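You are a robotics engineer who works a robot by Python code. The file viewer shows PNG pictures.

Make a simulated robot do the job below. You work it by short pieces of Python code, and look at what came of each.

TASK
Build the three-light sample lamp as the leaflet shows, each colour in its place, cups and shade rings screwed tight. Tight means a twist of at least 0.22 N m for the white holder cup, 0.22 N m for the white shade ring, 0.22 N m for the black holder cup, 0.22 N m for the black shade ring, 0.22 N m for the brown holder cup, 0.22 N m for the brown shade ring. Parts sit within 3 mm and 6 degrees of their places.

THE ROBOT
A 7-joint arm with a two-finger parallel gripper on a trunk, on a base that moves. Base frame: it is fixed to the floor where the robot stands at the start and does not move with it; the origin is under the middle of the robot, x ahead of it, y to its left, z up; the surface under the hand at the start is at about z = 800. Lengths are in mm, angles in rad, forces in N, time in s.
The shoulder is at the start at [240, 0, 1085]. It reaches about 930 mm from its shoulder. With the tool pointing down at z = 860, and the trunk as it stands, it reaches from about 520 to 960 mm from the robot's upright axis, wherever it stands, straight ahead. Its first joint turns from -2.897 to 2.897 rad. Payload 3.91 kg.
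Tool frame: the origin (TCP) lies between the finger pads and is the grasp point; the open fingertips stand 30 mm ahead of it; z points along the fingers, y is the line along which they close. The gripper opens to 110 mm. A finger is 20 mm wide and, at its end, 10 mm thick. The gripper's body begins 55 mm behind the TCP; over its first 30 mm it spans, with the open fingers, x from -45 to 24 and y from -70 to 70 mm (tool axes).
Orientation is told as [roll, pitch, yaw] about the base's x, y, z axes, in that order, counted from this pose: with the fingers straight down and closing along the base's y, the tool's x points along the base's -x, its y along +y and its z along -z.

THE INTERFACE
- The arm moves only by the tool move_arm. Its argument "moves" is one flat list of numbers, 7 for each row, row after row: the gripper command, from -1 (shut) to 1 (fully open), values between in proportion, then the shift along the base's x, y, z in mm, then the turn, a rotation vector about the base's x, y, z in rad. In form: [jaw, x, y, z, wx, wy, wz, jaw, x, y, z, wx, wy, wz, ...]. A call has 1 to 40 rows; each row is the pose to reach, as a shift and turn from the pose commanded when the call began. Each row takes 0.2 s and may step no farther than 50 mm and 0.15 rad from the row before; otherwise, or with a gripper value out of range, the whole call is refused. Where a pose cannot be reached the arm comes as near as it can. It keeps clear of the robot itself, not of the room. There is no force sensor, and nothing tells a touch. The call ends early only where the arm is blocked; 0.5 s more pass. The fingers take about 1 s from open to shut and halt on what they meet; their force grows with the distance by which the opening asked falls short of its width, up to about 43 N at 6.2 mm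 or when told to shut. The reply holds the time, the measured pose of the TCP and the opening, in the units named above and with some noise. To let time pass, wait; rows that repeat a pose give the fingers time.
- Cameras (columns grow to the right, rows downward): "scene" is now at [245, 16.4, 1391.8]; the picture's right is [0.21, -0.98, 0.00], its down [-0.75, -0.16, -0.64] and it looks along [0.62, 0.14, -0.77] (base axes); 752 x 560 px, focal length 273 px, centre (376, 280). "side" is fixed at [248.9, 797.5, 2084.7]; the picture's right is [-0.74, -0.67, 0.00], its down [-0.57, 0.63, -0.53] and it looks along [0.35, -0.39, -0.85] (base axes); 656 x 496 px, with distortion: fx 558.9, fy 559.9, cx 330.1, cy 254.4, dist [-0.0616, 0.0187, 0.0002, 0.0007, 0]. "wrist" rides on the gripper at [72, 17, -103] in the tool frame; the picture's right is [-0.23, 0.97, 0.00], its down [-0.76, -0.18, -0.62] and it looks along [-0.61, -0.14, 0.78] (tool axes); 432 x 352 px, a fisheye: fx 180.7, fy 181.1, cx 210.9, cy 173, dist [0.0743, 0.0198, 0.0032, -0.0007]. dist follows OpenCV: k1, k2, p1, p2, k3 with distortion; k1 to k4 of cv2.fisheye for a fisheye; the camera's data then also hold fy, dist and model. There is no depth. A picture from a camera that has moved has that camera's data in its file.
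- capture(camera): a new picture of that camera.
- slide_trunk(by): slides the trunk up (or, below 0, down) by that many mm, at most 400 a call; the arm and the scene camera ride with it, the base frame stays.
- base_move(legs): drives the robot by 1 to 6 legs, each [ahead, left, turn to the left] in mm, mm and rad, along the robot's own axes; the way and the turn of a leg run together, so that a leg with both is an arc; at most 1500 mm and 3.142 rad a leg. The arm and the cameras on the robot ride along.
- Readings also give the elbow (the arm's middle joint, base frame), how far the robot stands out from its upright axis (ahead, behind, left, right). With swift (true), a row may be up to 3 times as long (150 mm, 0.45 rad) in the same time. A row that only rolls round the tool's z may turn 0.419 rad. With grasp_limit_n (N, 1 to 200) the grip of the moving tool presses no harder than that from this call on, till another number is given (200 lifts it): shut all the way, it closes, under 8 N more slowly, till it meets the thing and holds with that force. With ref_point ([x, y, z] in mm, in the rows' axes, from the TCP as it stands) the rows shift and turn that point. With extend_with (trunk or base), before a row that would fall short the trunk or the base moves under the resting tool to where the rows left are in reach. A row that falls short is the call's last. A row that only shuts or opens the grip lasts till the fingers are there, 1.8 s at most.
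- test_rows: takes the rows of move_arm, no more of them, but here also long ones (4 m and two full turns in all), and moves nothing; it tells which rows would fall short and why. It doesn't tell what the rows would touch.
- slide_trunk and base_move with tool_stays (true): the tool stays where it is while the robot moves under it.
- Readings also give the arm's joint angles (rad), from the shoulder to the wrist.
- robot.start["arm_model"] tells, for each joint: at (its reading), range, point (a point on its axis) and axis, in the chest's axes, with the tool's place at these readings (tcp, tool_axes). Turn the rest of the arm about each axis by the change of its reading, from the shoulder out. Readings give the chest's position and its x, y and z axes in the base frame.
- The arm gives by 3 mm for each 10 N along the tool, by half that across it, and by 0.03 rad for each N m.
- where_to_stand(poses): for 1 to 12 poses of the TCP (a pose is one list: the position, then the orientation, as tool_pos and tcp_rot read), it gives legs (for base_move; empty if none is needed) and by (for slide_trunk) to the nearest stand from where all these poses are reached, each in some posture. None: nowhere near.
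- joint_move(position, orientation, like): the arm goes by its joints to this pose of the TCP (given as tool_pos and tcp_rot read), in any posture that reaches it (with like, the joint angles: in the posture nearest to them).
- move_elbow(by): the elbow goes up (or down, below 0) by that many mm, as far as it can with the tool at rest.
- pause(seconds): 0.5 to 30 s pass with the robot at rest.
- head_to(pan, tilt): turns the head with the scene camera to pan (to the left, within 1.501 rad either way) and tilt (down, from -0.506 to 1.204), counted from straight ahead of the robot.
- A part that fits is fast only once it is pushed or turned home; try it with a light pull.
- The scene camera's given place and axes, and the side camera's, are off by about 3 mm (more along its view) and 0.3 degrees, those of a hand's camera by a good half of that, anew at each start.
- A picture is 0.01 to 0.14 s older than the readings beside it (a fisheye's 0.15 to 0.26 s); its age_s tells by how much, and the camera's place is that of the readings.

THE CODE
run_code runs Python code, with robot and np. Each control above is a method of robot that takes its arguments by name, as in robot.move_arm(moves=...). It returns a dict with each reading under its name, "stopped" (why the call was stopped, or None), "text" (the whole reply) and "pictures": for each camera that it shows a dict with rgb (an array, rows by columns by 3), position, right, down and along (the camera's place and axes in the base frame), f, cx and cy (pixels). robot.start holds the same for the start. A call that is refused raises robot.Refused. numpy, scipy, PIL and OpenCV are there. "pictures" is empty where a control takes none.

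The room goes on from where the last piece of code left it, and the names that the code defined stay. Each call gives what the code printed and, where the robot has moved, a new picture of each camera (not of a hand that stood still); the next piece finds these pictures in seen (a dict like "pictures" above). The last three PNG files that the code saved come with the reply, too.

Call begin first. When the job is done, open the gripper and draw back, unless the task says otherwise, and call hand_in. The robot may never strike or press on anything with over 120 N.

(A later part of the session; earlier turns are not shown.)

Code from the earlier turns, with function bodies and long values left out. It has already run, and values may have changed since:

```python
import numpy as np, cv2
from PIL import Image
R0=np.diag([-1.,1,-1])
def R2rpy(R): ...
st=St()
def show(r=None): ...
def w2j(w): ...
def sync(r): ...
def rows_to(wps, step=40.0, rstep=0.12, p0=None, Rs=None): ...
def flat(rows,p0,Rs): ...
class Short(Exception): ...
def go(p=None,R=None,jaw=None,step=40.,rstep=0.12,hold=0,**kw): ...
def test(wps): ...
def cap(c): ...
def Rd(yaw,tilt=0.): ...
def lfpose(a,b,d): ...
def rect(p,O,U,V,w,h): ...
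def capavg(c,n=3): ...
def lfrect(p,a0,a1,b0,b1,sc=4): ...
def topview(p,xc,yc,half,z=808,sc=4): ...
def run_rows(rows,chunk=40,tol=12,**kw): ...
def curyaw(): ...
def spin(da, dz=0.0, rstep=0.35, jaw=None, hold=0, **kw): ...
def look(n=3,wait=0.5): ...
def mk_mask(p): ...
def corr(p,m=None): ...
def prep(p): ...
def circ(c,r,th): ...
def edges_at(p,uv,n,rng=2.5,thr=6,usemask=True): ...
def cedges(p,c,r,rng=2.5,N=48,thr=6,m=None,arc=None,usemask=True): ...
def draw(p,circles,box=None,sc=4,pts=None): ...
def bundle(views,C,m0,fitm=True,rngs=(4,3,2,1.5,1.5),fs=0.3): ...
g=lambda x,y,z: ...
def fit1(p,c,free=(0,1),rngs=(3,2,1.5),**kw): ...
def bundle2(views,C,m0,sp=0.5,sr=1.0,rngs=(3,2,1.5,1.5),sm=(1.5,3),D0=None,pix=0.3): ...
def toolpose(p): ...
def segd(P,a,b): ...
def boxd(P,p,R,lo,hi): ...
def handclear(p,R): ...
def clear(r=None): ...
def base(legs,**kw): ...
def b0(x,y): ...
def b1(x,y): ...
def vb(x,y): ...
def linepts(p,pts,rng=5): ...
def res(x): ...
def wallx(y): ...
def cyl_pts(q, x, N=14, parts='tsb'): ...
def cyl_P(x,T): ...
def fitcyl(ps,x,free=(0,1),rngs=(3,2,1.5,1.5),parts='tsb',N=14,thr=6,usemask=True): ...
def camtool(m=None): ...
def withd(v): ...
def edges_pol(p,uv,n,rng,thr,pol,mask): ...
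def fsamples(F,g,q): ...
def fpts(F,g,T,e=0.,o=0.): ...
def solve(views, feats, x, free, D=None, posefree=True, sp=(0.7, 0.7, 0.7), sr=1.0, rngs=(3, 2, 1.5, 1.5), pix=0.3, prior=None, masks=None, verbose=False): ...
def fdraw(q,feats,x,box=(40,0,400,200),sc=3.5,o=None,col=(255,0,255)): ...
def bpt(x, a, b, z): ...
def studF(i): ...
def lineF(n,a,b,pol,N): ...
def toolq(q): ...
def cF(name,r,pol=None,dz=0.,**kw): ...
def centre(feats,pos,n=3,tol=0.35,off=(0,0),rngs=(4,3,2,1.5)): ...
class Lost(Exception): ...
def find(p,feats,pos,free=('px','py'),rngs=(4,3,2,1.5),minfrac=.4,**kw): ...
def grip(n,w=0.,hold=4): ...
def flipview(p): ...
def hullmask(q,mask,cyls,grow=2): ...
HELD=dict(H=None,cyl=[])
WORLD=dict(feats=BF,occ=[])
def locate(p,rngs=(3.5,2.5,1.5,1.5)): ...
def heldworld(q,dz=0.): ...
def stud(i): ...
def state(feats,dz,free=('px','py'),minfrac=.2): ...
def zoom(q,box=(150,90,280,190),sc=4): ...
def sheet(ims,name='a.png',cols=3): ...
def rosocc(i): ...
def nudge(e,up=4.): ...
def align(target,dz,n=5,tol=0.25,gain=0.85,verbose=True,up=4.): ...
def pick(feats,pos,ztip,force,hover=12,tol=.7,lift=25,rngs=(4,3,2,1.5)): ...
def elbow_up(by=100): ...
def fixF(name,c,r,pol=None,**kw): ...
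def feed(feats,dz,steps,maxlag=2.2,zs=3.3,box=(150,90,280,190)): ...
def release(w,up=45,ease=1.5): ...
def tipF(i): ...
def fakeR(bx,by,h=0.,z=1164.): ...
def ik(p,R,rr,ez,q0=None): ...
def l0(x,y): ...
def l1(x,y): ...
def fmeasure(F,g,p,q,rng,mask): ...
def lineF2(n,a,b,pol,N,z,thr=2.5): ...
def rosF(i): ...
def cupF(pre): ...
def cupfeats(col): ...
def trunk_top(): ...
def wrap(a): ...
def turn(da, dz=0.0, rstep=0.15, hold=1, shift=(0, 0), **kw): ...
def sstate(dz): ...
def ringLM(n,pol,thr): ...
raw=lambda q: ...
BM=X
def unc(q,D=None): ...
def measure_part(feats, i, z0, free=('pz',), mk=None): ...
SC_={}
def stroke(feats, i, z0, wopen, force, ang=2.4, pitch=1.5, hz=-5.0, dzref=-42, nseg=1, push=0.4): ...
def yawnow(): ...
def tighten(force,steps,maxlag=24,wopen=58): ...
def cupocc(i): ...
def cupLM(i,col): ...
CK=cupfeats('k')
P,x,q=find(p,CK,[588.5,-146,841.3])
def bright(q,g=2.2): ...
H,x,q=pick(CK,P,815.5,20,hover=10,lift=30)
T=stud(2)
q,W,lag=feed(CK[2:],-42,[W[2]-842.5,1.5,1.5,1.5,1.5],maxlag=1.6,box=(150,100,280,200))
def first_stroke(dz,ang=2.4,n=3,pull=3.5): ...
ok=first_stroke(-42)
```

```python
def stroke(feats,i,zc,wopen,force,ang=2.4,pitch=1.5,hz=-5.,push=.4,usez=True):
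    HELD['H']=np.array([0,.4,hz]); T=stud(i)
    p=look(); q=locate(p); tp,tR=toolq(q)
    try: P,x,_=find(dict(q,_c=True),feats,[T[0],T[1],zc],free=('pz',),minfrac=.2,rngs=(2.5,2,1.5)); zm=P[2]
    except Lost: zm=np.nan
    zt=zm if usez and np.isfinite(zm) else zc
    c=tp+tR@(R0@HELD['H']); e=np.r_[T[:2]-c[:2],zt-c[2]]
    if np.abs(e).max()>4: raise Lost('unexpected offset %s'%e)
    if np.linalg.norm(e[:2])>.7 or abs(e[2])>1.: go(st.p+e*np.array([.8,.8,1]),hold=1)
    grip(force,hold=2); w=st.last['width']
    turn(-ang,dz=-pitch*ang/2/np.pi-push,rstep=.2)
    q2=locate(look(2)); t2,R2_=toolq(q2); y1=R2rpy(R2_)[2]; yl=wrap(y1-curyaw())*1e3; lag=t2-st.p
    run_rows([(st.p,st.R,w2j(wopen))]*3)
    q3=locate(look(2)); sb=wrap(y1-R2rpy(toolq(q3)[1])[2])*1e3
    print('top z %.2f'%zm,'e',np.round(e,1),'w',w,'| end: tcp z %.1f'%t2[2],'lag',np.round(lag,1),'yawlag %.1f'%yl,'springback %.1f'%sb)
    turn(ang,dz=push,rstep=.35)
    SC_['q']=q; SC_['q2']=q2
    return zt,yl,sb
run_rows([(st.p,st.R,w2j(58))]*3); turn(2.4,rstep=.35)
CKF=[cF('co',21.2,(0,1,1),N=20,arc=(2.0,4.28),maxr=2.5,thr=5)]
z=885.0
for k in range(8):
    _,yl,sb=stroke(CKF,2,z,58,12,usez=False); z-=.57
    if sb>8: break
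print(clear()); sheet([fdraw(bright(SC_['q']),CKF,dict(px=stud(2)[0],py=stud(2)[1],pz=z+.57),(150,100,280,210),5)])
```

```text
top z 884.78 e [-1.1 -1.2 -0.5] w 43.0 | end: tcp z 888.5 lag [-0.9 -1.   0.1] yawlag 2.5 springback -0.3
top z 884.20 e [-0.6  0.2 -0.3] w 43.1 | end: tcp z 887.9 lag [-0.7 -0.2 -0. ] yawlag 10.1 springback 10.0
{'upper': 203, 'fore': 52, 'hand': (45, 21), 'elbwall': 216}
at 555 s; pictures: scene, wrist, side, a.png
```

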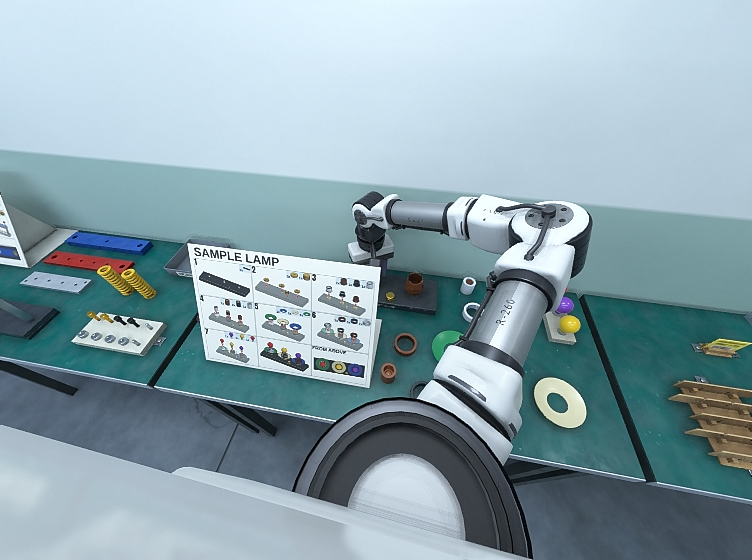

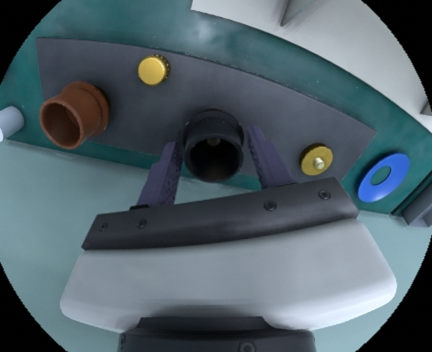

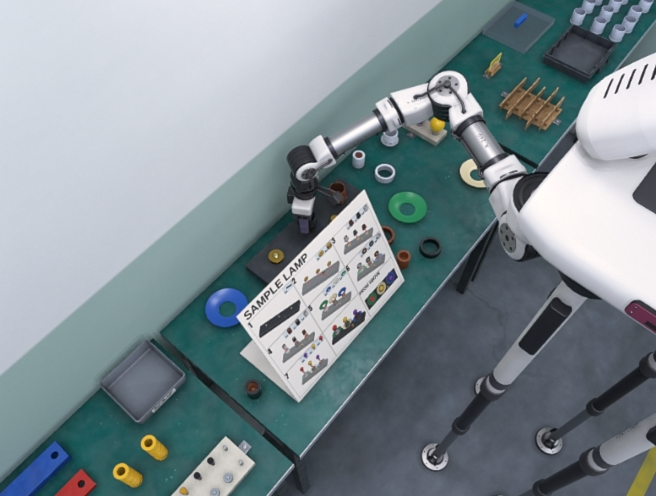

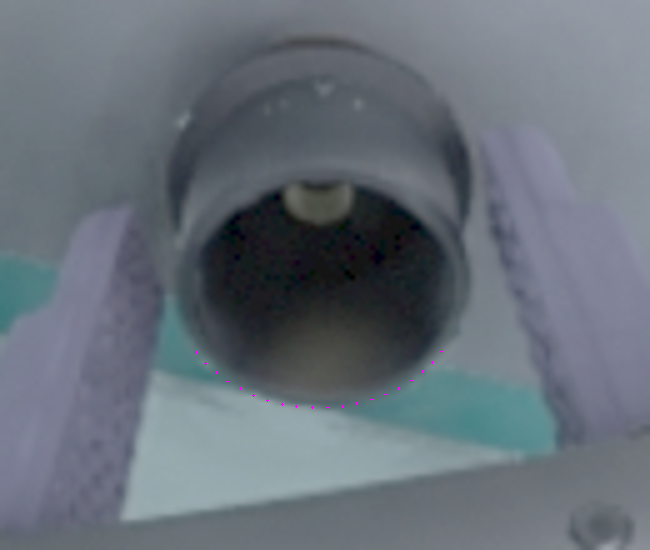

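```python
z=883.8
for k in range(2):
    z,yl,sb=stroke(CKF,2,z,58,12,usez=True); z-=.4
P,x,q,tp,tR=measure_part(CKF,2,z); print(P)
```

```text
top z 883.42 e [ 0.4 -0.   0.1] w 43.0 | end: tcp z 886.7 lag [-1.  -0.9 -0.7] yawlag 1.0 springback -4.7
top z 882.53 e [-0.9 -0.3 -0.9] w 43.4 | end: tcp z 885.4 lag [-0.2 -0.3 -0.6] yawlag -0.8 springback -8.2
[866.492 199.445 882.329]
at 574 s; pictures: scene, wrist, side
```

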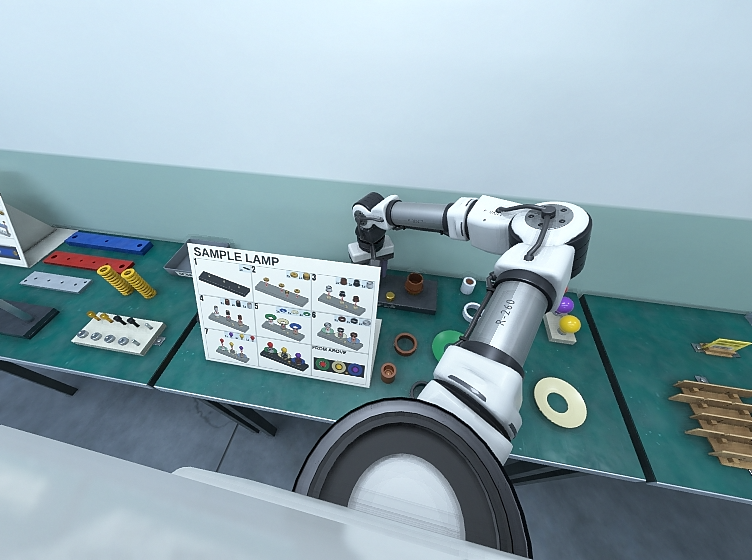

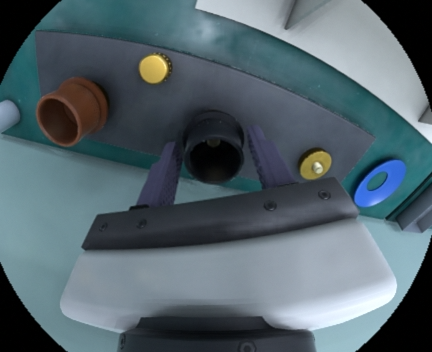

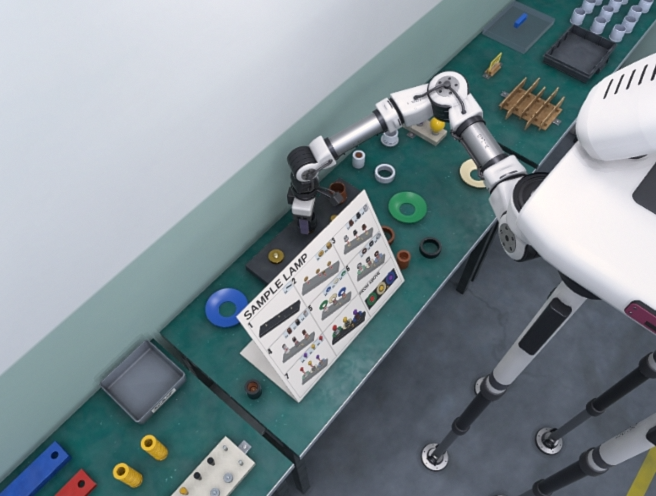

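```python
zs=[]
for k in range(8):
    z,yl,sb=stroke(CKF,2,z,58,12,usez=True); zs.append(z); z-=.3
    if len(zs)>2 and zs[-3]-zs[-1]<.45 and z<880: break
P,x,q,tp,tR=measure_part(CKF,2,z); print(P,clear())
```

```text
top z 882.21 e [0.4 0.2 1.4] w 42.1 | end: tcp z 886.5 lag [-0.6 -0.7 -0.3] yawlag 3.6 springback 0.4
top z 882.16 e [ 0.3 -0.1 -0.1] w 43.8 | end: tcp z 885.4 lag [-0.5 -0.2 -0.8] yawlag 2.1 springback 0.0
top z 881.43 e [-0.1  0.7  0.3] w 42.9 | end: tcp z 884.6 lag [-0.4  0.  -1. ] yawlag 3.7 springback 0.7
top z 881.10 e [-0.4  0.2  0.4] w 43.6 | end: tcp z 884.2 lag [-0.6 -0.8 -0.9] yawlag -0.7 springback -8.4
top z 880.42 e [0.5 0.7 0.4] w 43.5 | end: tcp z 884.0 lag [-0.8 -1.1 -0.9] yawlag -0.5 springback -8.5
top z 878.72 e [-0.3 -0.5 -1.5] w 42.6 | end: tcp z 881.8 lag [-0.3  0.8 -1. ] yawlag 10.3 springback 6.8
top z 879.18 e [-0.6 -0.1  1.4] w 43.3 | end: tcp z 882.0 lag [-0.2 -0.  -1.6] yawlag 8.2 springback -0.0
top z 879.32 e [0.5 0.8 0.5] w 43.0 | end: tcp z 882.2 lag [-0.2  0.4 -1.4] yawlag 9.5 springback 0.9
[866.492 199.445 878.919] {'upper': 199, 'fore': 50, 'hand': (49, 19), 'elbwall': 215}
at 653 s; pictures: scene, wrist, side
```

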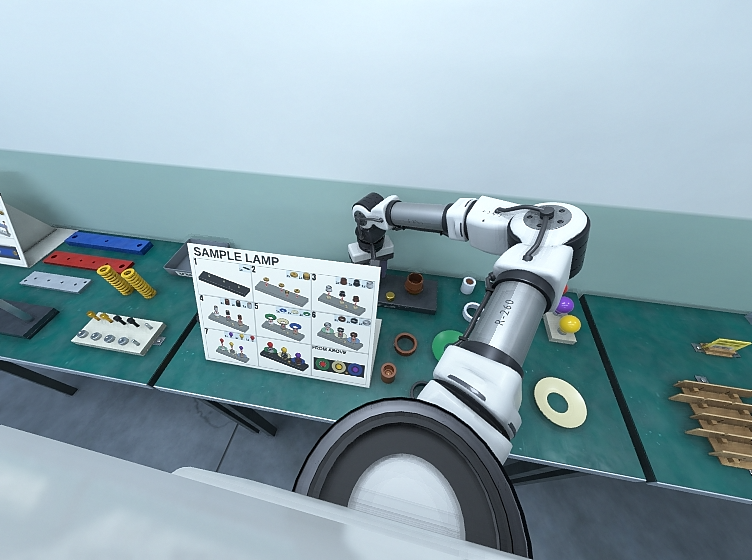

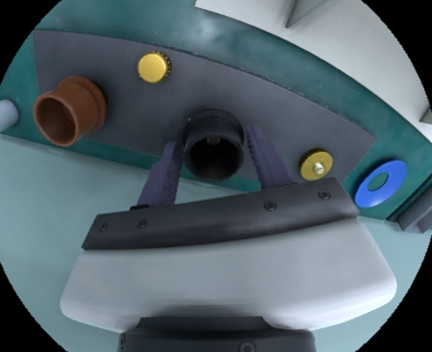

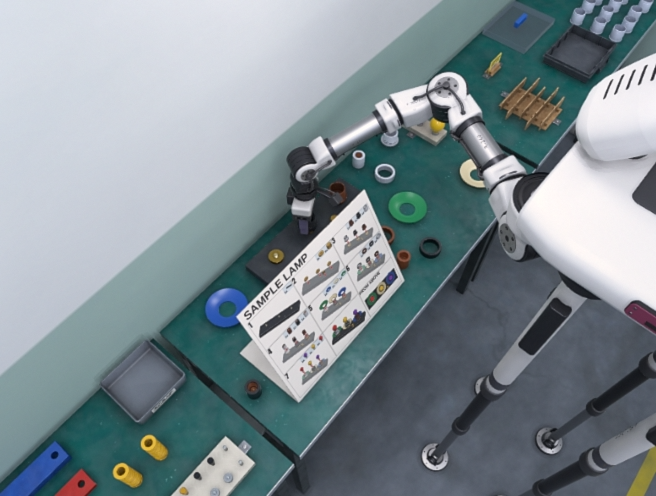

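```python
def tighten2(force,steps,maxlag=27,wopen=58,pre=.1):
    if pre: turn(-pre,rstep=.05)
    y0,t0,q=yawnow(); print('free lag %.1f'%(wrap(y0-curyaw())*1e3),t0-st.p)
    grip(force,hold=2); out=[]
    y,t,q=yawnow(); print('gripped lag %.1f'%(wrap(y-curyaw())*1e3),'w',st.last['width'],t-st.p)
    for d in steps:
        r=turn(-d,rstep=.02,hold=0); l1=wrap(r['tcp_rot'][2]-curyaw())*1e3; y,t,q=yawnow(); l=wrap(y-curyaw())*1e3; out.append(l)
        print('  hand turned %.0f mrad, lag %.1f (read at once %.0f)'%(wrap(y0-y)*1e3,l,l1),np.round(t-st.p,1))
        if l>maxlag: break
    run_rows([(st.p,st.R,w2j(wopen))]*3); y2,t,q=yawnow()
    print('lag after release %.1f'%(wrap(y2-curyaw())*1e3))
    return out
HELD['H']=np.array([0,.4,-5.])
turn(-.2); q=locate(look()); tp,tR=toolq(q); c=tp+tR@(R0@HELD['H']); print(stud(2)[:2]-c[:2])
out=tighten2(40,[.01,.01,.01,.015,.02,.02,.02,.03,.03,.03,.04,.04,.04,.04])
```

```text
[ 0.4   -0.113]
free lag 8.5 [-0.792 -1.213  0.125]
gripped lag 8.6 w 43.0 [-0.807 -0.934  0.141]
  hand turned 2 mrad, lag 16.1 (read at once 19) [-0.8 -0.9  0.2]
  hand turned 8 mrad, lag 20.1 (read at once 22) [-0.8 -1.1  0.2]
  hand turned 16 mrad, lag 22.0 (read at once 27) [-0.8 -1.   0.1]
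  hand turned 32 mrad, lag 21.0 (read at once 26) [-0.7 -0.9  0.1]
  hand turned 52 mrad, lag 21.3 (read at once 26) [-0.8 -0.9  0.1]
  hand turned 73 mrad, lag 20.1 (read at once 22) [-0.8 -0.9  0. ]
  hand turned 93 mrad, lag 20.5 (read at once 26) [-0.7 -1.   0. ]
  hand turned 121 mrad, lag 22.1 (read at once 25) [-0.7 -0.9 -0.1]
  hand turned 151 mrad, lag 22.3 (read at once 29) [-0.8 -1.  -0.1]
  hand turned 179 mrad, lag 24.2 (read at once 30) [-0.7 -0.9 -0.1]
  hand turned 222 mrad, lag 21.6 (read at once 33) [-0.6 -0.9 -0.1]
  hand turned 264 mrad, lag 19.0 (read at once 22) [-0.6 -0.9 -0. ]
  hand turned 306 mrad, lag 17.6 (read at once 21) [-0.8 -1.  -0. ]
  hand turned 351 mrad, lag 12.2 (read at once 17) [-0.8 -0.9 -0. ]
lag after release 2.6
at 673 s; pictures: scene, wrist, side
```

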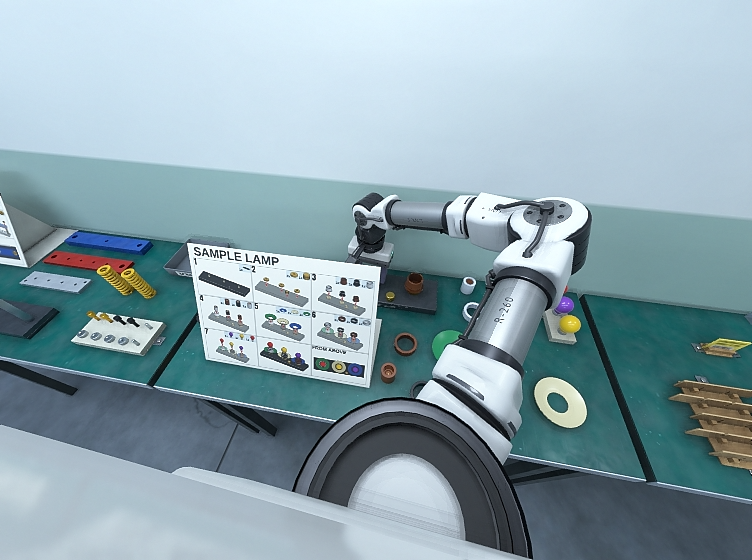

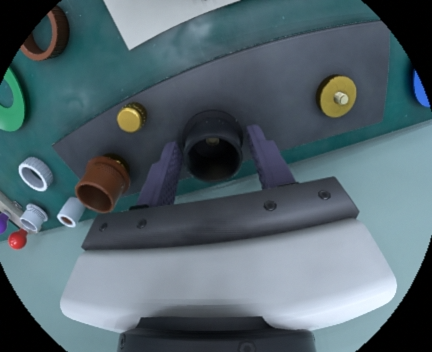

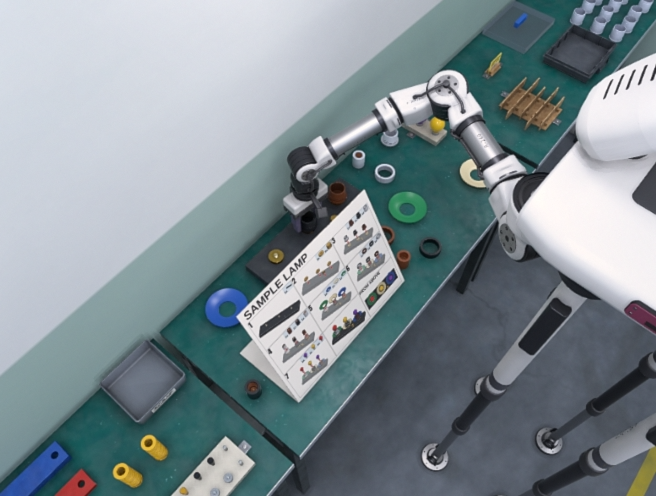

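```python
def sweep(force,n,d,wopen=58,gripit=True):
    if gripit: grip(force,hold=2)
    L_=[]
    for k in range(n):
        r=turn(-d,rstep=.05,hold=0); L_.append((r['width'],wrap(r['tcp_rot'][2]-curyaw())*1e3))
    if gripit: run_rows([(st.p,st.R,w2j(wopen))]*3)
    L_=np.array(L_); print('w',L_[:,0]); print('lag',np.round(L_[:,1]),'mean %.1f'%L_[1:,1].mean()); return L_
turn(.55,rstep=.3); print(curyaw())
a_=sweep(0,16,.05,gripit=False); turn(.8,rstep=.3)
b_=sweep(20,16,.05); turn(.8,rstep=.3)
P,x,q,tp,tR=measure_part(CKF,2,879); print(P)
```

```text
0.44499999999999806
w [58.5 58.5 58.5 58.5 58.5 58.5 58.5 58.5 58.5 58.5 58.5 58.5 58.5 58.5 58.5 58.5]
lag [ 7.  9.  6.  8.  3. 11.  7.  5.  9.  8.  3. 11.  6.  9.  4.  8.] mean 7.1
w [42.8 42.8 41.9 42.6 42.7 43.  42.9 43.4 43.5 43.5 43.5 43.4 43.1 42.6 42.3 42. ]
lag [24. 18. 20. 23. 28. 32. 21. 27. 21. 24. 22. 22. 14. 16. 16. 29.] mean 22.2
[866.492 199.445 878.902]
at 697 s; pictures: scene, wrist, side
```

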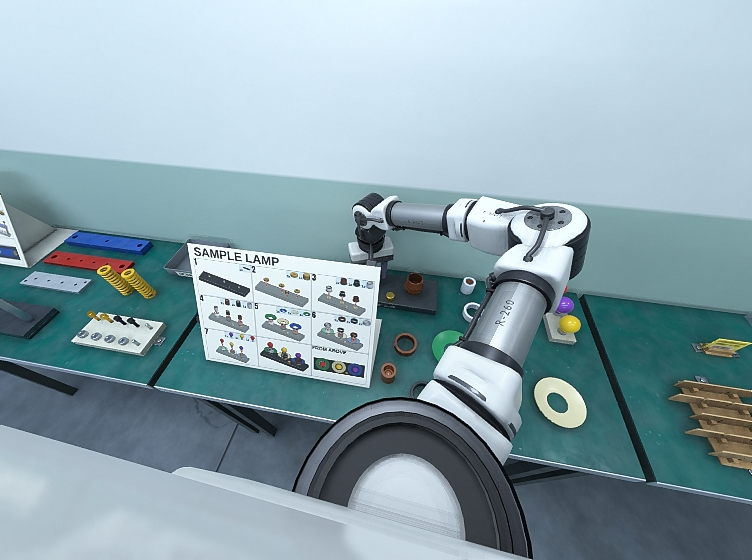

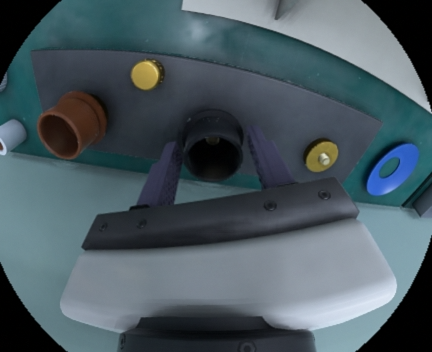

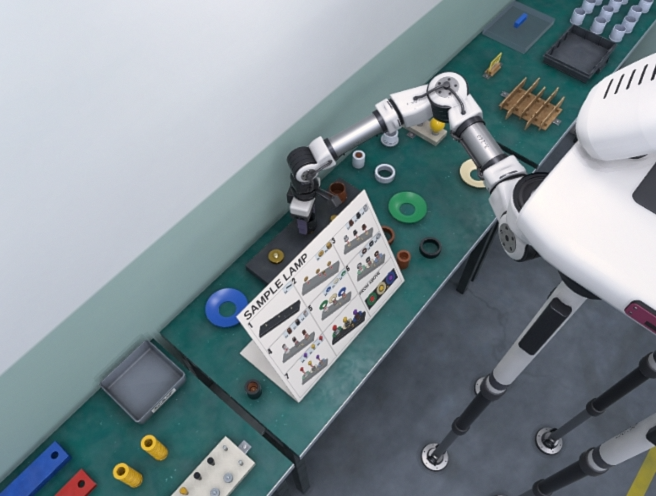

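```python
HELD['H']=None; go(st.p+[0,0,55],step=15)
WORLD['feats']=[F for F in WORLD['feats'] if F['name'] not in('t2','ros2')]; WORLD['occ']=[cupocc(3),cupocc(2)]
T=stud(3); go([T[0]+1,T[1]+1,st.p[2]]); print(clear())
def settle_over(i,zt,hz=-5.,n=2):
    HELD['H']=None
    for k in range(n):
        q=locate(look()); tp,tR=toolq(q); c=tp+tR@(R0@np.array([0,.4,hz])); e=np.r_[stud(i)[:2]-c[:2],zt-c[2]]; print('e',e)
        if np.linalg.norm(e[:2])>5: raise Lost('far')
        if np.linalg.norm(e)<.6: break
        go(st.p+e,step=15,hold=1)
    HELD['H']=np.array([0,.4,hz])
settle_over(3,878.8)
b_=sweep(20,16,.05)
HELD['H']=None; go(st.p+[0,0,60],step=15)
```

```text
{'upper': 270, 'fore': 120, 'hand': (91, 25), 'elbwall': 281}
e [ -1.473   0.927 -55.538]
e [ 0.504 -0.276  1.08 ]
w [42.7 43.1 42.9 43.  43.7 43.5 43.5 43.4 43.1 42.7 42.4 42.2 42.5 42.9 43.  43. ]
lag [35. 34. 24. 23. 19. 24. 21. 20. 13. 11. 15. 25. 34. 26. 31. 17.] mean 22.5
at 716 s; pictures: scene, wrist, side
```

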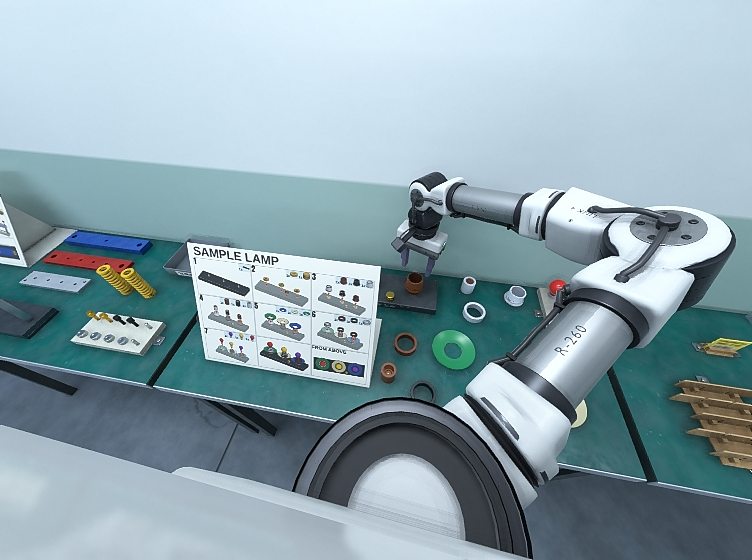

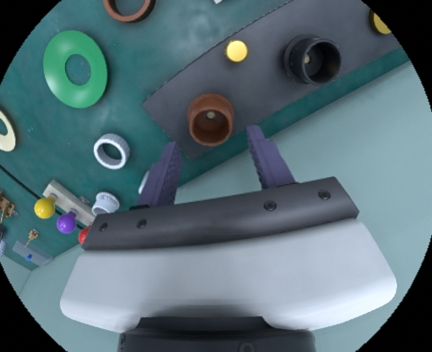

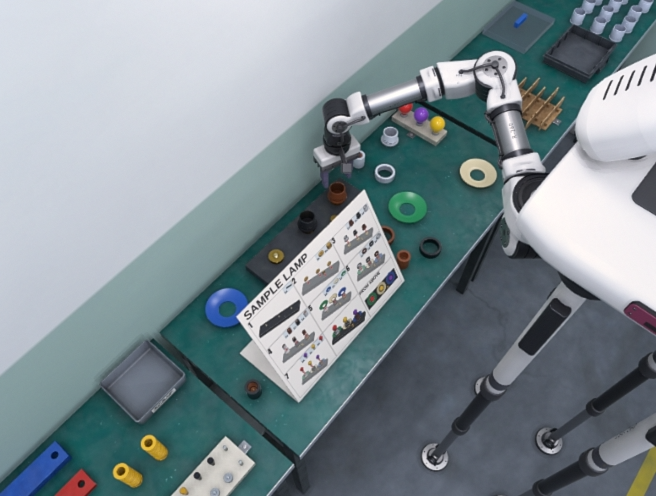

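```python
CW=cupfeats('w')
Rt=Rd(-.1,.17)
print(handclear(np.array([909,-218,846.]),Rt),handclear(np.array([900,-218,890.]),Rt))
print(test([(np.array([860,-100,950]),Rt,1),(np.array([902,-218,895]),Rt,1),(np.array([909,-218,846]),Rt,1)]))
go([860,-100,950],Rt,jaw=w2j(64)); go([900,-218,900]); print(clear()); show()
p=look(); P,x,q=find(p,CW,[910.5,-218.3,841.3]); print(P,solve.info)
sheet([fdraw(q,CW,x,(150,70,280,190),5)])
```

```text
(327, 26) (320, 35)
every row is in reach
{'upper': 301, 'fore': 326, 'hand': (323, 34), 'elbwall': 385}
t 718.7 pos [901.5, -220.0, 898.7] rot [-0.002, -0.165, -0.089] w 64.3 q [1.196, 1.721, -1.899, 1.473, -1.438, 1.108, -2.812] elb [523.1, -258.1, 1200.9] stop None
[ 912.394 -218.911  841.3  ] {'ci': (40, 0.19), 'co': (20, 0.1), 'fo': (20, 0.13)}
at 719 s; pictures: scene, wrist, side, a.png
```

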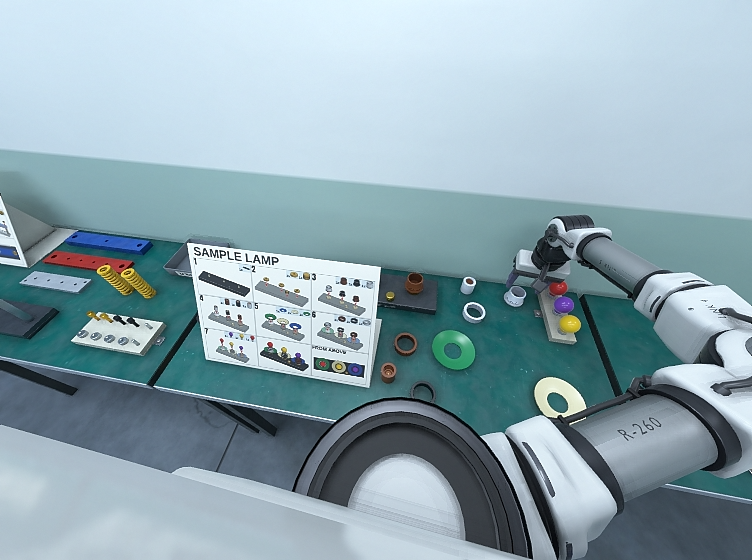

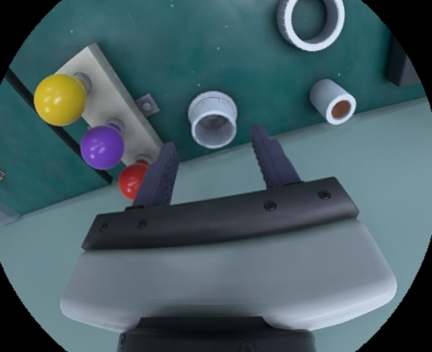

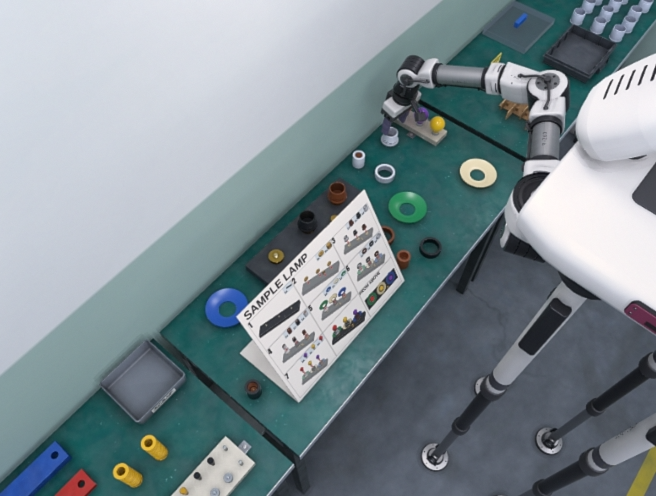

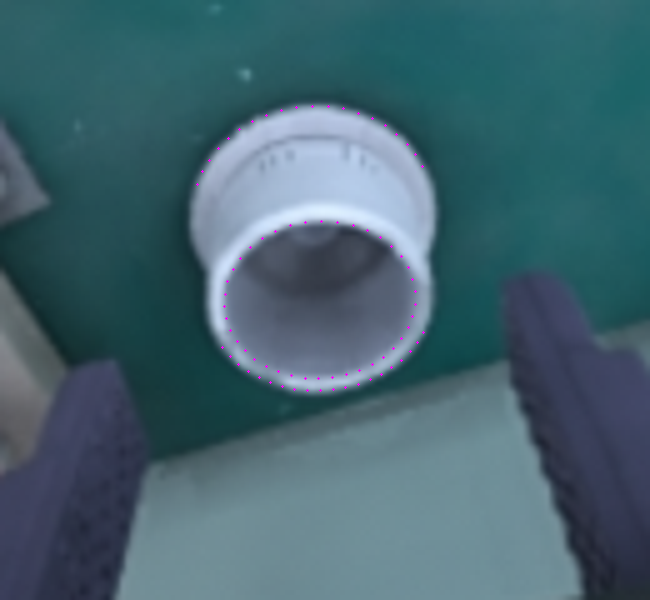

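```python
def approach(feats,P,zg,along=16.,n=2,tol=.7,minfrac=.25):
    # bring the point 'along' ahead of the TCP onto the part's axis at height zg
    for k in range(n+1):
        p=look(); P,x,q=find(p,feats,P,minfrac=minfrac); tp,tR=toolq(q); c=tp+tR@np.array([0,.4,along]); e=np.r_[P[:2]-c[:2],zg-c[2]]
        print('part',P,'e',e,solve.info)
        if np.linalg.norm(e[:2])<tol and abs(e[2])<1.2 or k==n: break
        go(st.p+e,step=12,hold=1)
    return P,x,q
P,x,q=approach(CW,P,868,n=1); P,x,q=approach(CW,P,831.5,n=2); print(clear())
grip(20); show(); z0=st.p[2]
go(st.p+[0,0,15],step=10); go([825,-200,z0+15],step=30); go([825,-200,z0-1.0],step=5,hold=2); show()
run_rows([(st.p,st.R,w2j(64))]*3); go(st.p+[0,0,45],step=15)
go([828,-200,893],Rd(-.2)); 
p=look(); P,x,q=find(p,CW,[827.5,-200,841.3],rngs=(6,4,3,2,1.5)); print(P,solve.info)
H,x,q=pick(CW,P,815,20,hover=10,lift=30)
sheet([fdraw(q,CW,x,(150,100,280,210),6)])
```

```text
part [ 912.244 -218.87   841.3  ] e [  8.761  -0.356 -14.387] {'ci': (40, 0.18), 'co': (20, 0.1), 'fo': (20, 0.15)}
part [ 912.016 -219.207  841.3  ] e [-0.659 -0.135 -1.125] {'ci': (40, 0.27), 'co': (20, 0.09), 'fo': (20, 0.22)}
part [ 912.028 -219.213  841.3  ] e [ -0.649  -0.145 -37.726] {'ci': (40, 0.29), 'co': (20, 0.08), 'fo': (20, 0.22)}
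part [ 912.586 -218.92   841.3  ] e [ 1.445  0.294 -0.692] {'ci': (40, 0.37), 'co': (20, 0.3), 'fo': (20, 0.12)}
part [ 912.856 -218.656  841.3  ] e [-0.464 -0.015  1.083] {'ci': (40, 0.55), 'co': (19, 0.54), 'fo': (20, 0.13)}
{'upper': 296, 'fore': 322, 'hand': (329, 25), 'elbwall': 370}
t 726.4 pos [912.7, -218.9, 848.1] rot [-0.004, -0.167, -0.089] w 43.1 q [1.148, 1.639, -1.951, 1.401, -1.491, 1.051, -2.815] elb [540.7, -250.2, 1173.1] stop None
t 729.6 pos [826.2, -200.4, 847.6] rot [-0.002, -0.168, -0.089] w 43.1 q [1.346, 1.716, -1.99, 1.752, -1.583, 0.986, -2.653] elb [472.7, -279.5, 1197.3] stop None
[ 826.817 -201.005  841.3  ] {'ci': (40, 0.14), 'co': (20, 0.05), 'fo': (20, 0.1)}
part [ 826.667 -201.225  841.3  ] tip [ 828.84  -203.085  850.363] err [-2.173  1.861 -9.063] {'ci': (40, 0.19), 'co': (20, 0.12), 'fo': (20, 0.19)}
part [ 826.891 -200.894  841.3  ] tip [ 826.516 -200.394  851.302] err [  0.375  -0.5   -10.002] {'ci': (40, 0.2), 'co': (20, 0.08), 'fo': (20, 0.13)}
before grip [ 0.092 -0.681 -2.801] tip 814.0986344422894 815.9
t 739.7 pos [827.7, -200.5, 845.8] rot [-0.003, 0.001, -0.19] w 42.6 q [1.255, 1.71, -1.998, 1.628, -1.443, 1.141, -2.639] elb [505.3, -268.0, 1195.0] stop None
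('px', 'py', 'pz') [ 0.683  0.235 -3.999] {'ci': (26, 0.15), 'co': (15, 0.21), 'fo': (18, 0.13)}
('px', 'py') [ 0.08   0.433 -2.801] {'ci': (25, 0.22), 'co': (16, 0.33), 'fo': (18, 0.21)}
at 741 s; pictures: scene, wrist, side, a.png
```

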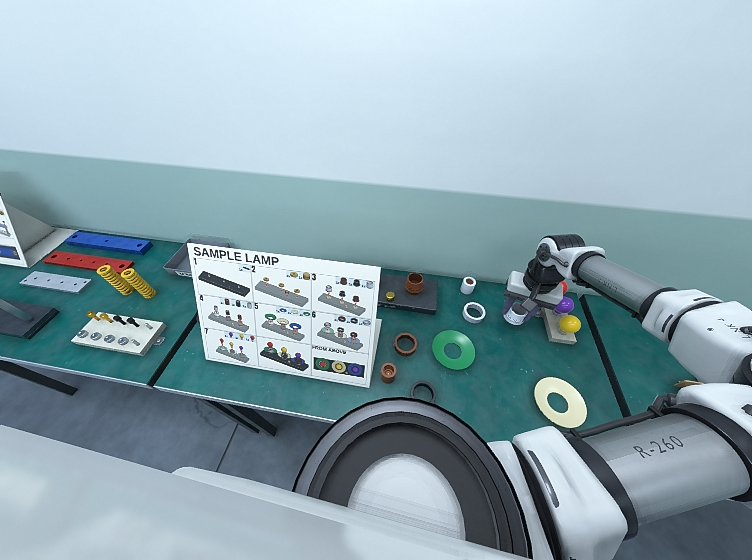

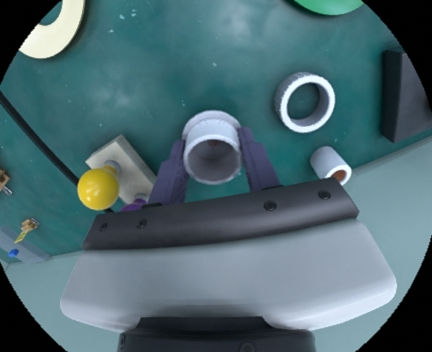

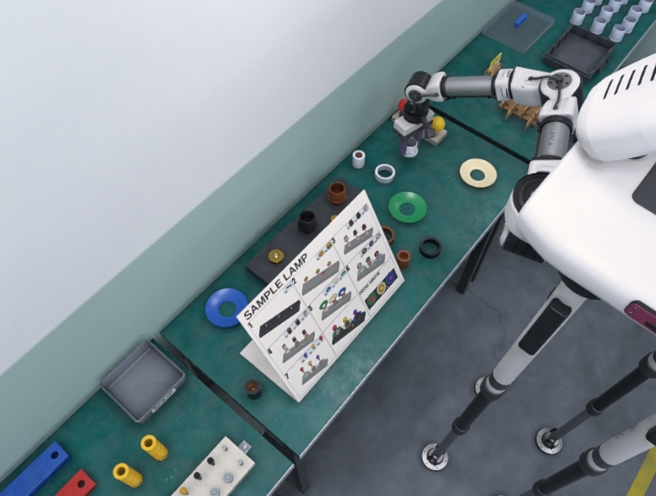

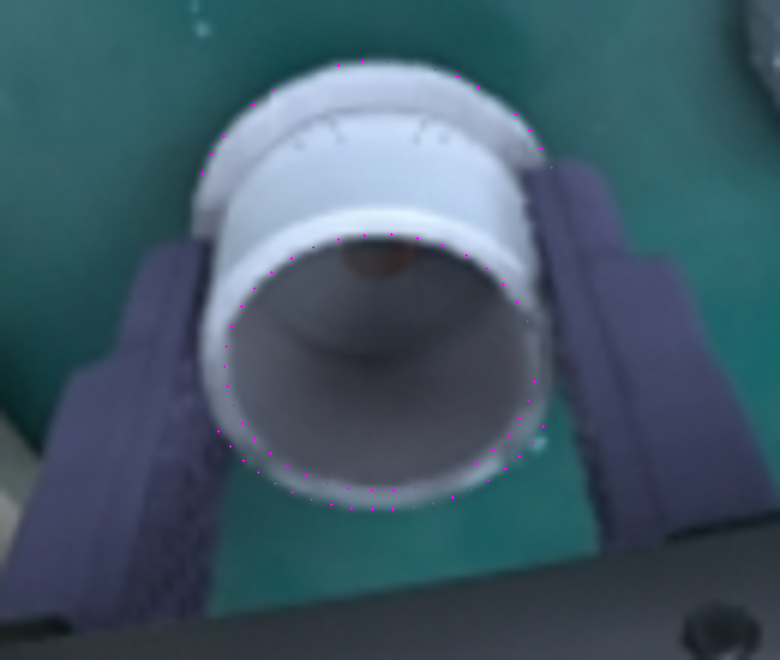

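```python
HELD.update(H=np.array([.6,.3,-3.9]),cyl=[(0,-42,22,22),(-30,-34,27,27)])
go([830,-180,955]); go([862,60,955],Rd(0)); trunk_top(); elbow_up(80); print(clear())
T=stud(1); go([T[0]+2,T[1],955]); print(clear()); go([T[0]+2,T[1],930],R=Rd(.55)); print(clear()); show()
go([T[0]+2,T[1],T[2]+46+5],step=15,hold=1); print(clear())
q,W,e=align(T,-42,n=4,tol=.45)
Image.fromarray(fdraw(q,WORLD['feats'],BM,(0,0,432,220),3)).save('b.png')
q,W,lag=feed(CW,-42,[W[2]-842.5,1.5,1.5,1.5,1.5],maxlag=1.6,box=(150,100,280,200))
```

```text
elbow [609.1, -131.3, 1340.3] None
{'upper': 283, 'fore': 127, 'hand': (60, 38), 'elbwall': 291}
{'upper': 155, 'fore': 88, 'hand': (43, 27), 'elbwall': 188}
{'upper': 139, 'fore': 67, 'hand': (38, 17), 'elbwall': 183}
t 748.6 pos [865.9, 322.2, 928.9] rot [0.001, 0.001, 0.56] w 42.6 q [0.253, 1.768, -1.854, 1.536, -1.354, 1.302, -2.48] elb [714.9, 6.8, 1223.4] stop None
{'upper': 123, 'fore': 45, 'hand': (49, 16), 'elbwall': 179}
 held [866.    322.633 846.885] err [-3.18   1.612] rpy [  0.4   1.4 556.3] sd [0.168 0.245 0.12 ] {'foot': (36, 0.12), 'knob': (6, 0.27), 'blue': (26, 0.09), 'bluei': (19, 0.09), 'front': (38, 0.19), 'back': (24, 0.21), 'left': (12, 0.97)}
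 held [863.682 324.858 847.622] err [-0.862 -0.612] rpy [  0.8   1.3 556.4] sd [0.166 0.239 0.121] 
 held [862.777 323.556 846.685] err [0.042 0.69 ] rpy [  1.4   0.9 556.6] sd [0.168 0.257 0.116] 
 held [862.772 324.481 847.32 ] err [ 0.048 -0.235] rpy [  1.8   4.2 556.2] sd [0.169 0.242 0.131] 
held [862.788 324.572 847.164] lag [ 1.217 -1.637 -0.177] dH [ 0.128 -0.118  0.   ] rpy [  1.4   4.2 556.2] w 42.6
held [862.569 324.25  843.137] lag [ 0.965 -2.042  0.616] dH [ 0.081 -0.221  0.   ] rpy [  2.6   2.7 557.5] w 42.7
held [862.565 324.213 843.187] lag [ 0.932 -2.1    2.165] dH [ 0.071 -0.173  0.   ] rpy [  2.7   1.9 557.2] w 42.7
  resistance 2.3
at 757 s; pictures: scene, wrist, side, b.png, a.png
```

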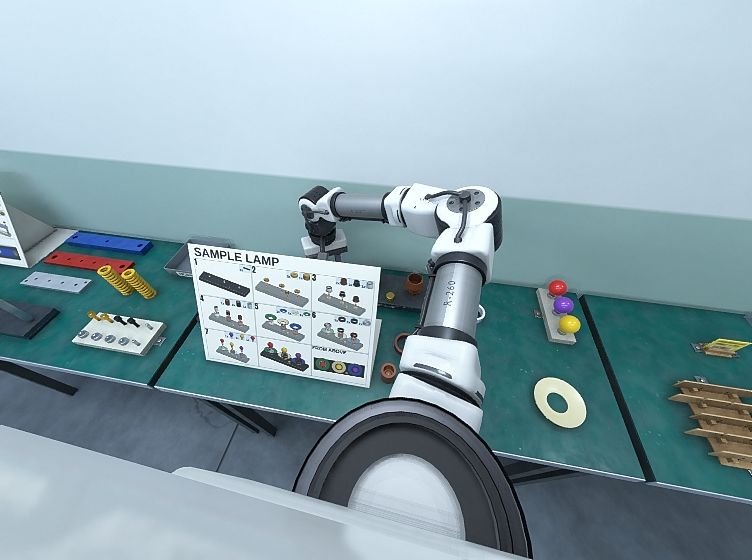

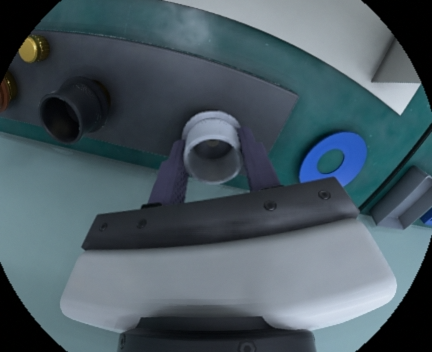

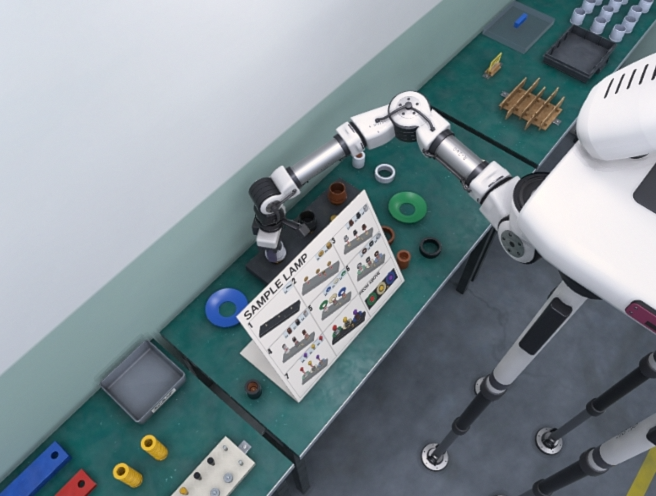

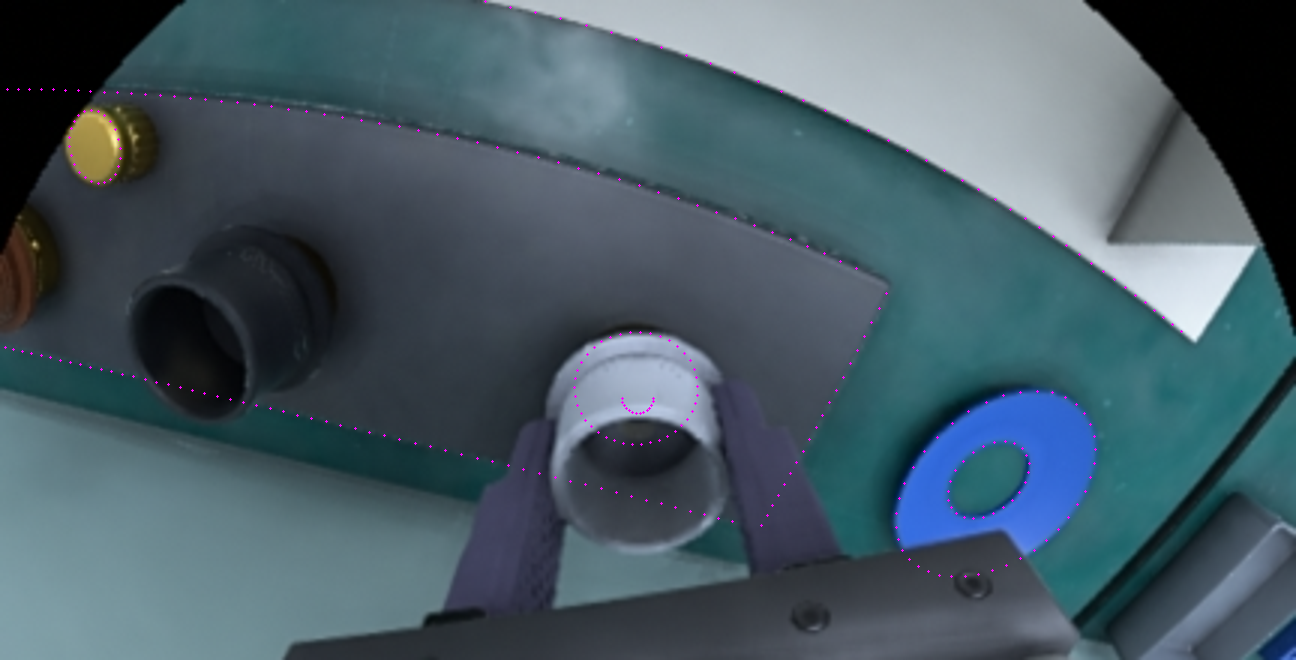

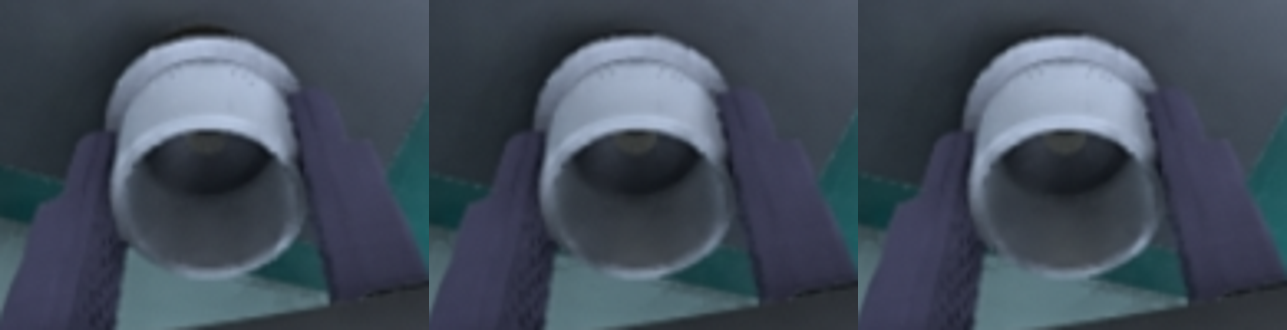

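```python
print([(round(y,2),handclear(st.p,Rd(y))) for y in np.arange(.55,-2,-.3)])
ok=first_stroke(-42,ang=2.25); print(ok,clear())
```

```text
[(np.float64(0.55), (46, 22)), (np.float64(0.25), (47, 30)), (np.float64(-0.05), (53, 30)), (np.float64(-0.35), (57, 27)), (np.float64(-0.65), (69, 16)), (np.float64(-0.95), (81, 12)), (np.float64(-1.25), (81, 16)), (np.float64(-1.55), (81, 26)), (np.float64(-1.85), (77, 21))]
yaw -0.20 held [862.64 324.5  842.97] lag [ 0.9 -1.9  1.9] tilt [2.4 1.3] yawlag 9.9 (read 12) w 42.7 D [-0.8  0.5 -0.3] n 270
yaw -0.95 held [862.78 324.26 842.73] lag [ 1.1 -2.1  1.7] tilt [0.3 2.9] yawlag 10.7 (read 11) w 42.7 D [-0.7 -0.1  0.2] n 159
yaw -1.70 held [862.68 324.04 841.73] lag [ 0.9 -2.3  0.7] tilt [0.1 1.8] yawlag 8.5 (read 9) w 42.7 D [-0.6 -0.5 -1. ] n 67
yaw -1.70 held [862.71 324.02 841.71] lag [ 0.9 -2.3 -3.5] tilt [-0.2  0.9] yawlag 8.1 (read 9) w 42.7 D [-0.6 -0.5 -1. ] n 68
rose by -0.02
True {'upper': 138, 'fore': 54, 'hand': (80, 21), 'elbwall': 183}
at 765 s; pictures: scene, wrist, side
```

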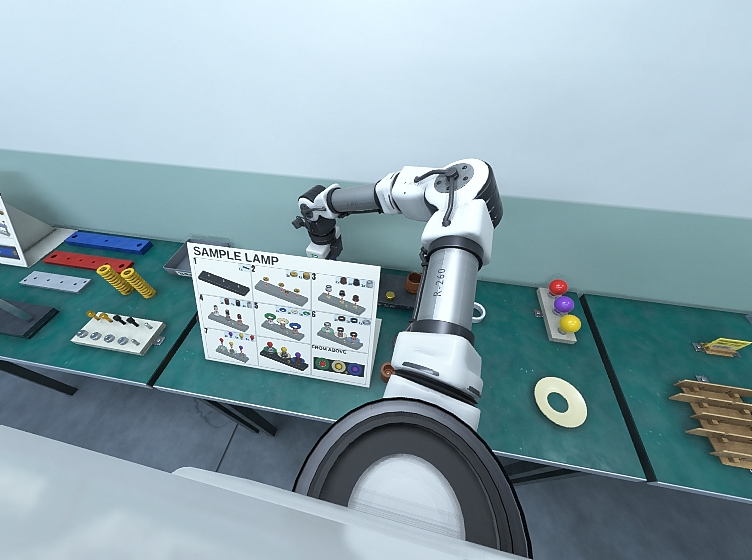

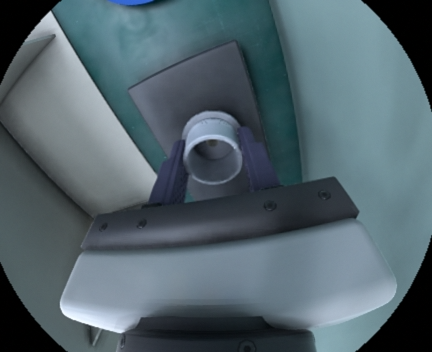

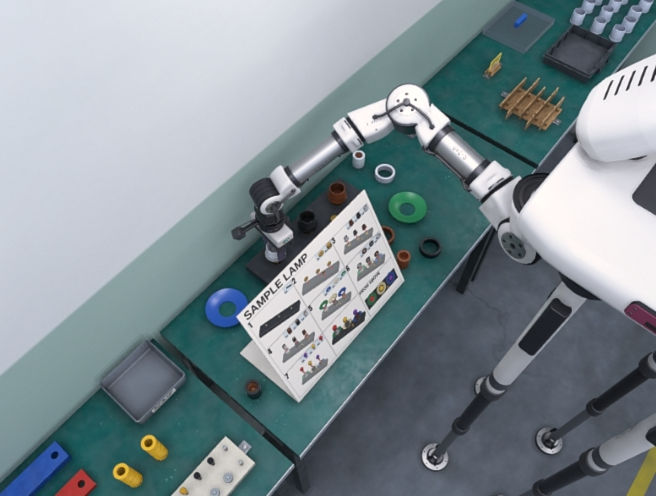

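```python
run_rows([(st.p,st.R,w2j(58))]*3); turn(2.25,rstep=.35)
z=884.6; zs=[]
for k in range(16):
    z,yl,sb=stroke(CW,1,z,58,12,ang=2.25,usez=True); zs.append(z); z-=.3
    c=clear()
    if c['fore']<25: print(c); break
    if len(zs)>2 and zs[-3]-zs[-1]<.4 and z<879.5: break
P,x,q,tp,tR=measure_part(CW,1,z); print(P,clear()); show()
```

```text
top z 884.34 e [ 1.  -0.3  2.4] w 43.5 | end: tcp z 888.8 lag [ 1.  -1.8 -0.4] yawlag 2.6 springback -8.4
top z 884.06 e [ 0.8  0.9 -0.3] w 43.0 | end: tcp z 887.3 lag [ 0.1 -2.9 -1. ] yawlag 4.3 springback -9.5
top z 883.33 e [-0.7 -0.4 -0.1] w 42.6 | end: tcp z 887.5 lag [ 0.7 -1.7 -0.1] yawlag 8.2 springback -0.1
top z 882.82 e [ 0.1 -0.   0. ] w 43.5 | end: tcp z 886.6 lag [ 0.7 -2.1 -0.5] yawlag 6.0 springback -0.5
top z 882.36 e [ 0.2 -0.5  0.9] w 43.5 | end: tcp z 885.1 lag [ 0.6 -2.3 -1.4] yawlag 6.8 springback -0.1
top z 881.99 e [ 0.8 -0.1  0.4] w 42.5 | end: tcp z 884.9 lag [ 0.2 -1.9 -1.5] yawlag 6.6 springback -3.6
top z 881.43 e [-0.5 -0.4 -0.1] w 43.2 | end: tcp z 885.1 lag [-0.  -2.7 -0.8] yawlag 3.6 springback -8.8
top z 880.96 e [-0.3 -1.   0.2] w 43.5 | end: tcp z 884.7 lag [ 0.5 -0.6 -0.8] yawlag 6.8 springback -0.2
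top z 880.20 e [-0.3  0.5 -1. ] w 42.6 | end: tcp z 883.1 lag [ 0.7 -1.9 -0.8] yawlag 5.0 springback -4.0
top z 879.65 e [-0.2  1.1  0.2] w 43.0 | end: tcp z 882.8 lag [ 0.6 -2.9 -0.8] yawlag 6.7 springback 0.3
top z 879.15 e [ 0.5 -0.9 -0.1] w 43.6 | end: tcp z 882.8 lag [ 0.8 -0.2 -0.3] yawlag 16.8 springback 10.5
top z 879.18 e [-0.6  0.3  1.3] w 43.6 | end: tcp z 883.6 lag [ 1.2  0.5 -0.3] yawlag 15.5 springback 8.9
top z 878.93 e [ 0.2  0.2 -0.6] w 42.8 | end: tcp z 882.7 lag [ 1.2 -0.2 -0.6] yawlag 14.6 springback 1.1
[862.82  324.246 878.732] {'upper': 115, 'fore': 34, 'hand': (51, 19), 'elbwall': 178}
t 893.1 pos [863.4, 325.9, 882.5] rot [0.003, 0.001, 0.563] w 58.1 q [0.243, 1.674, -1.873, 1.52, -1.445, 1.278, -2.464] elb [716.5, 12.3, 1186.0] stop None
at 893 s; pictures: scene, wrist, side
```

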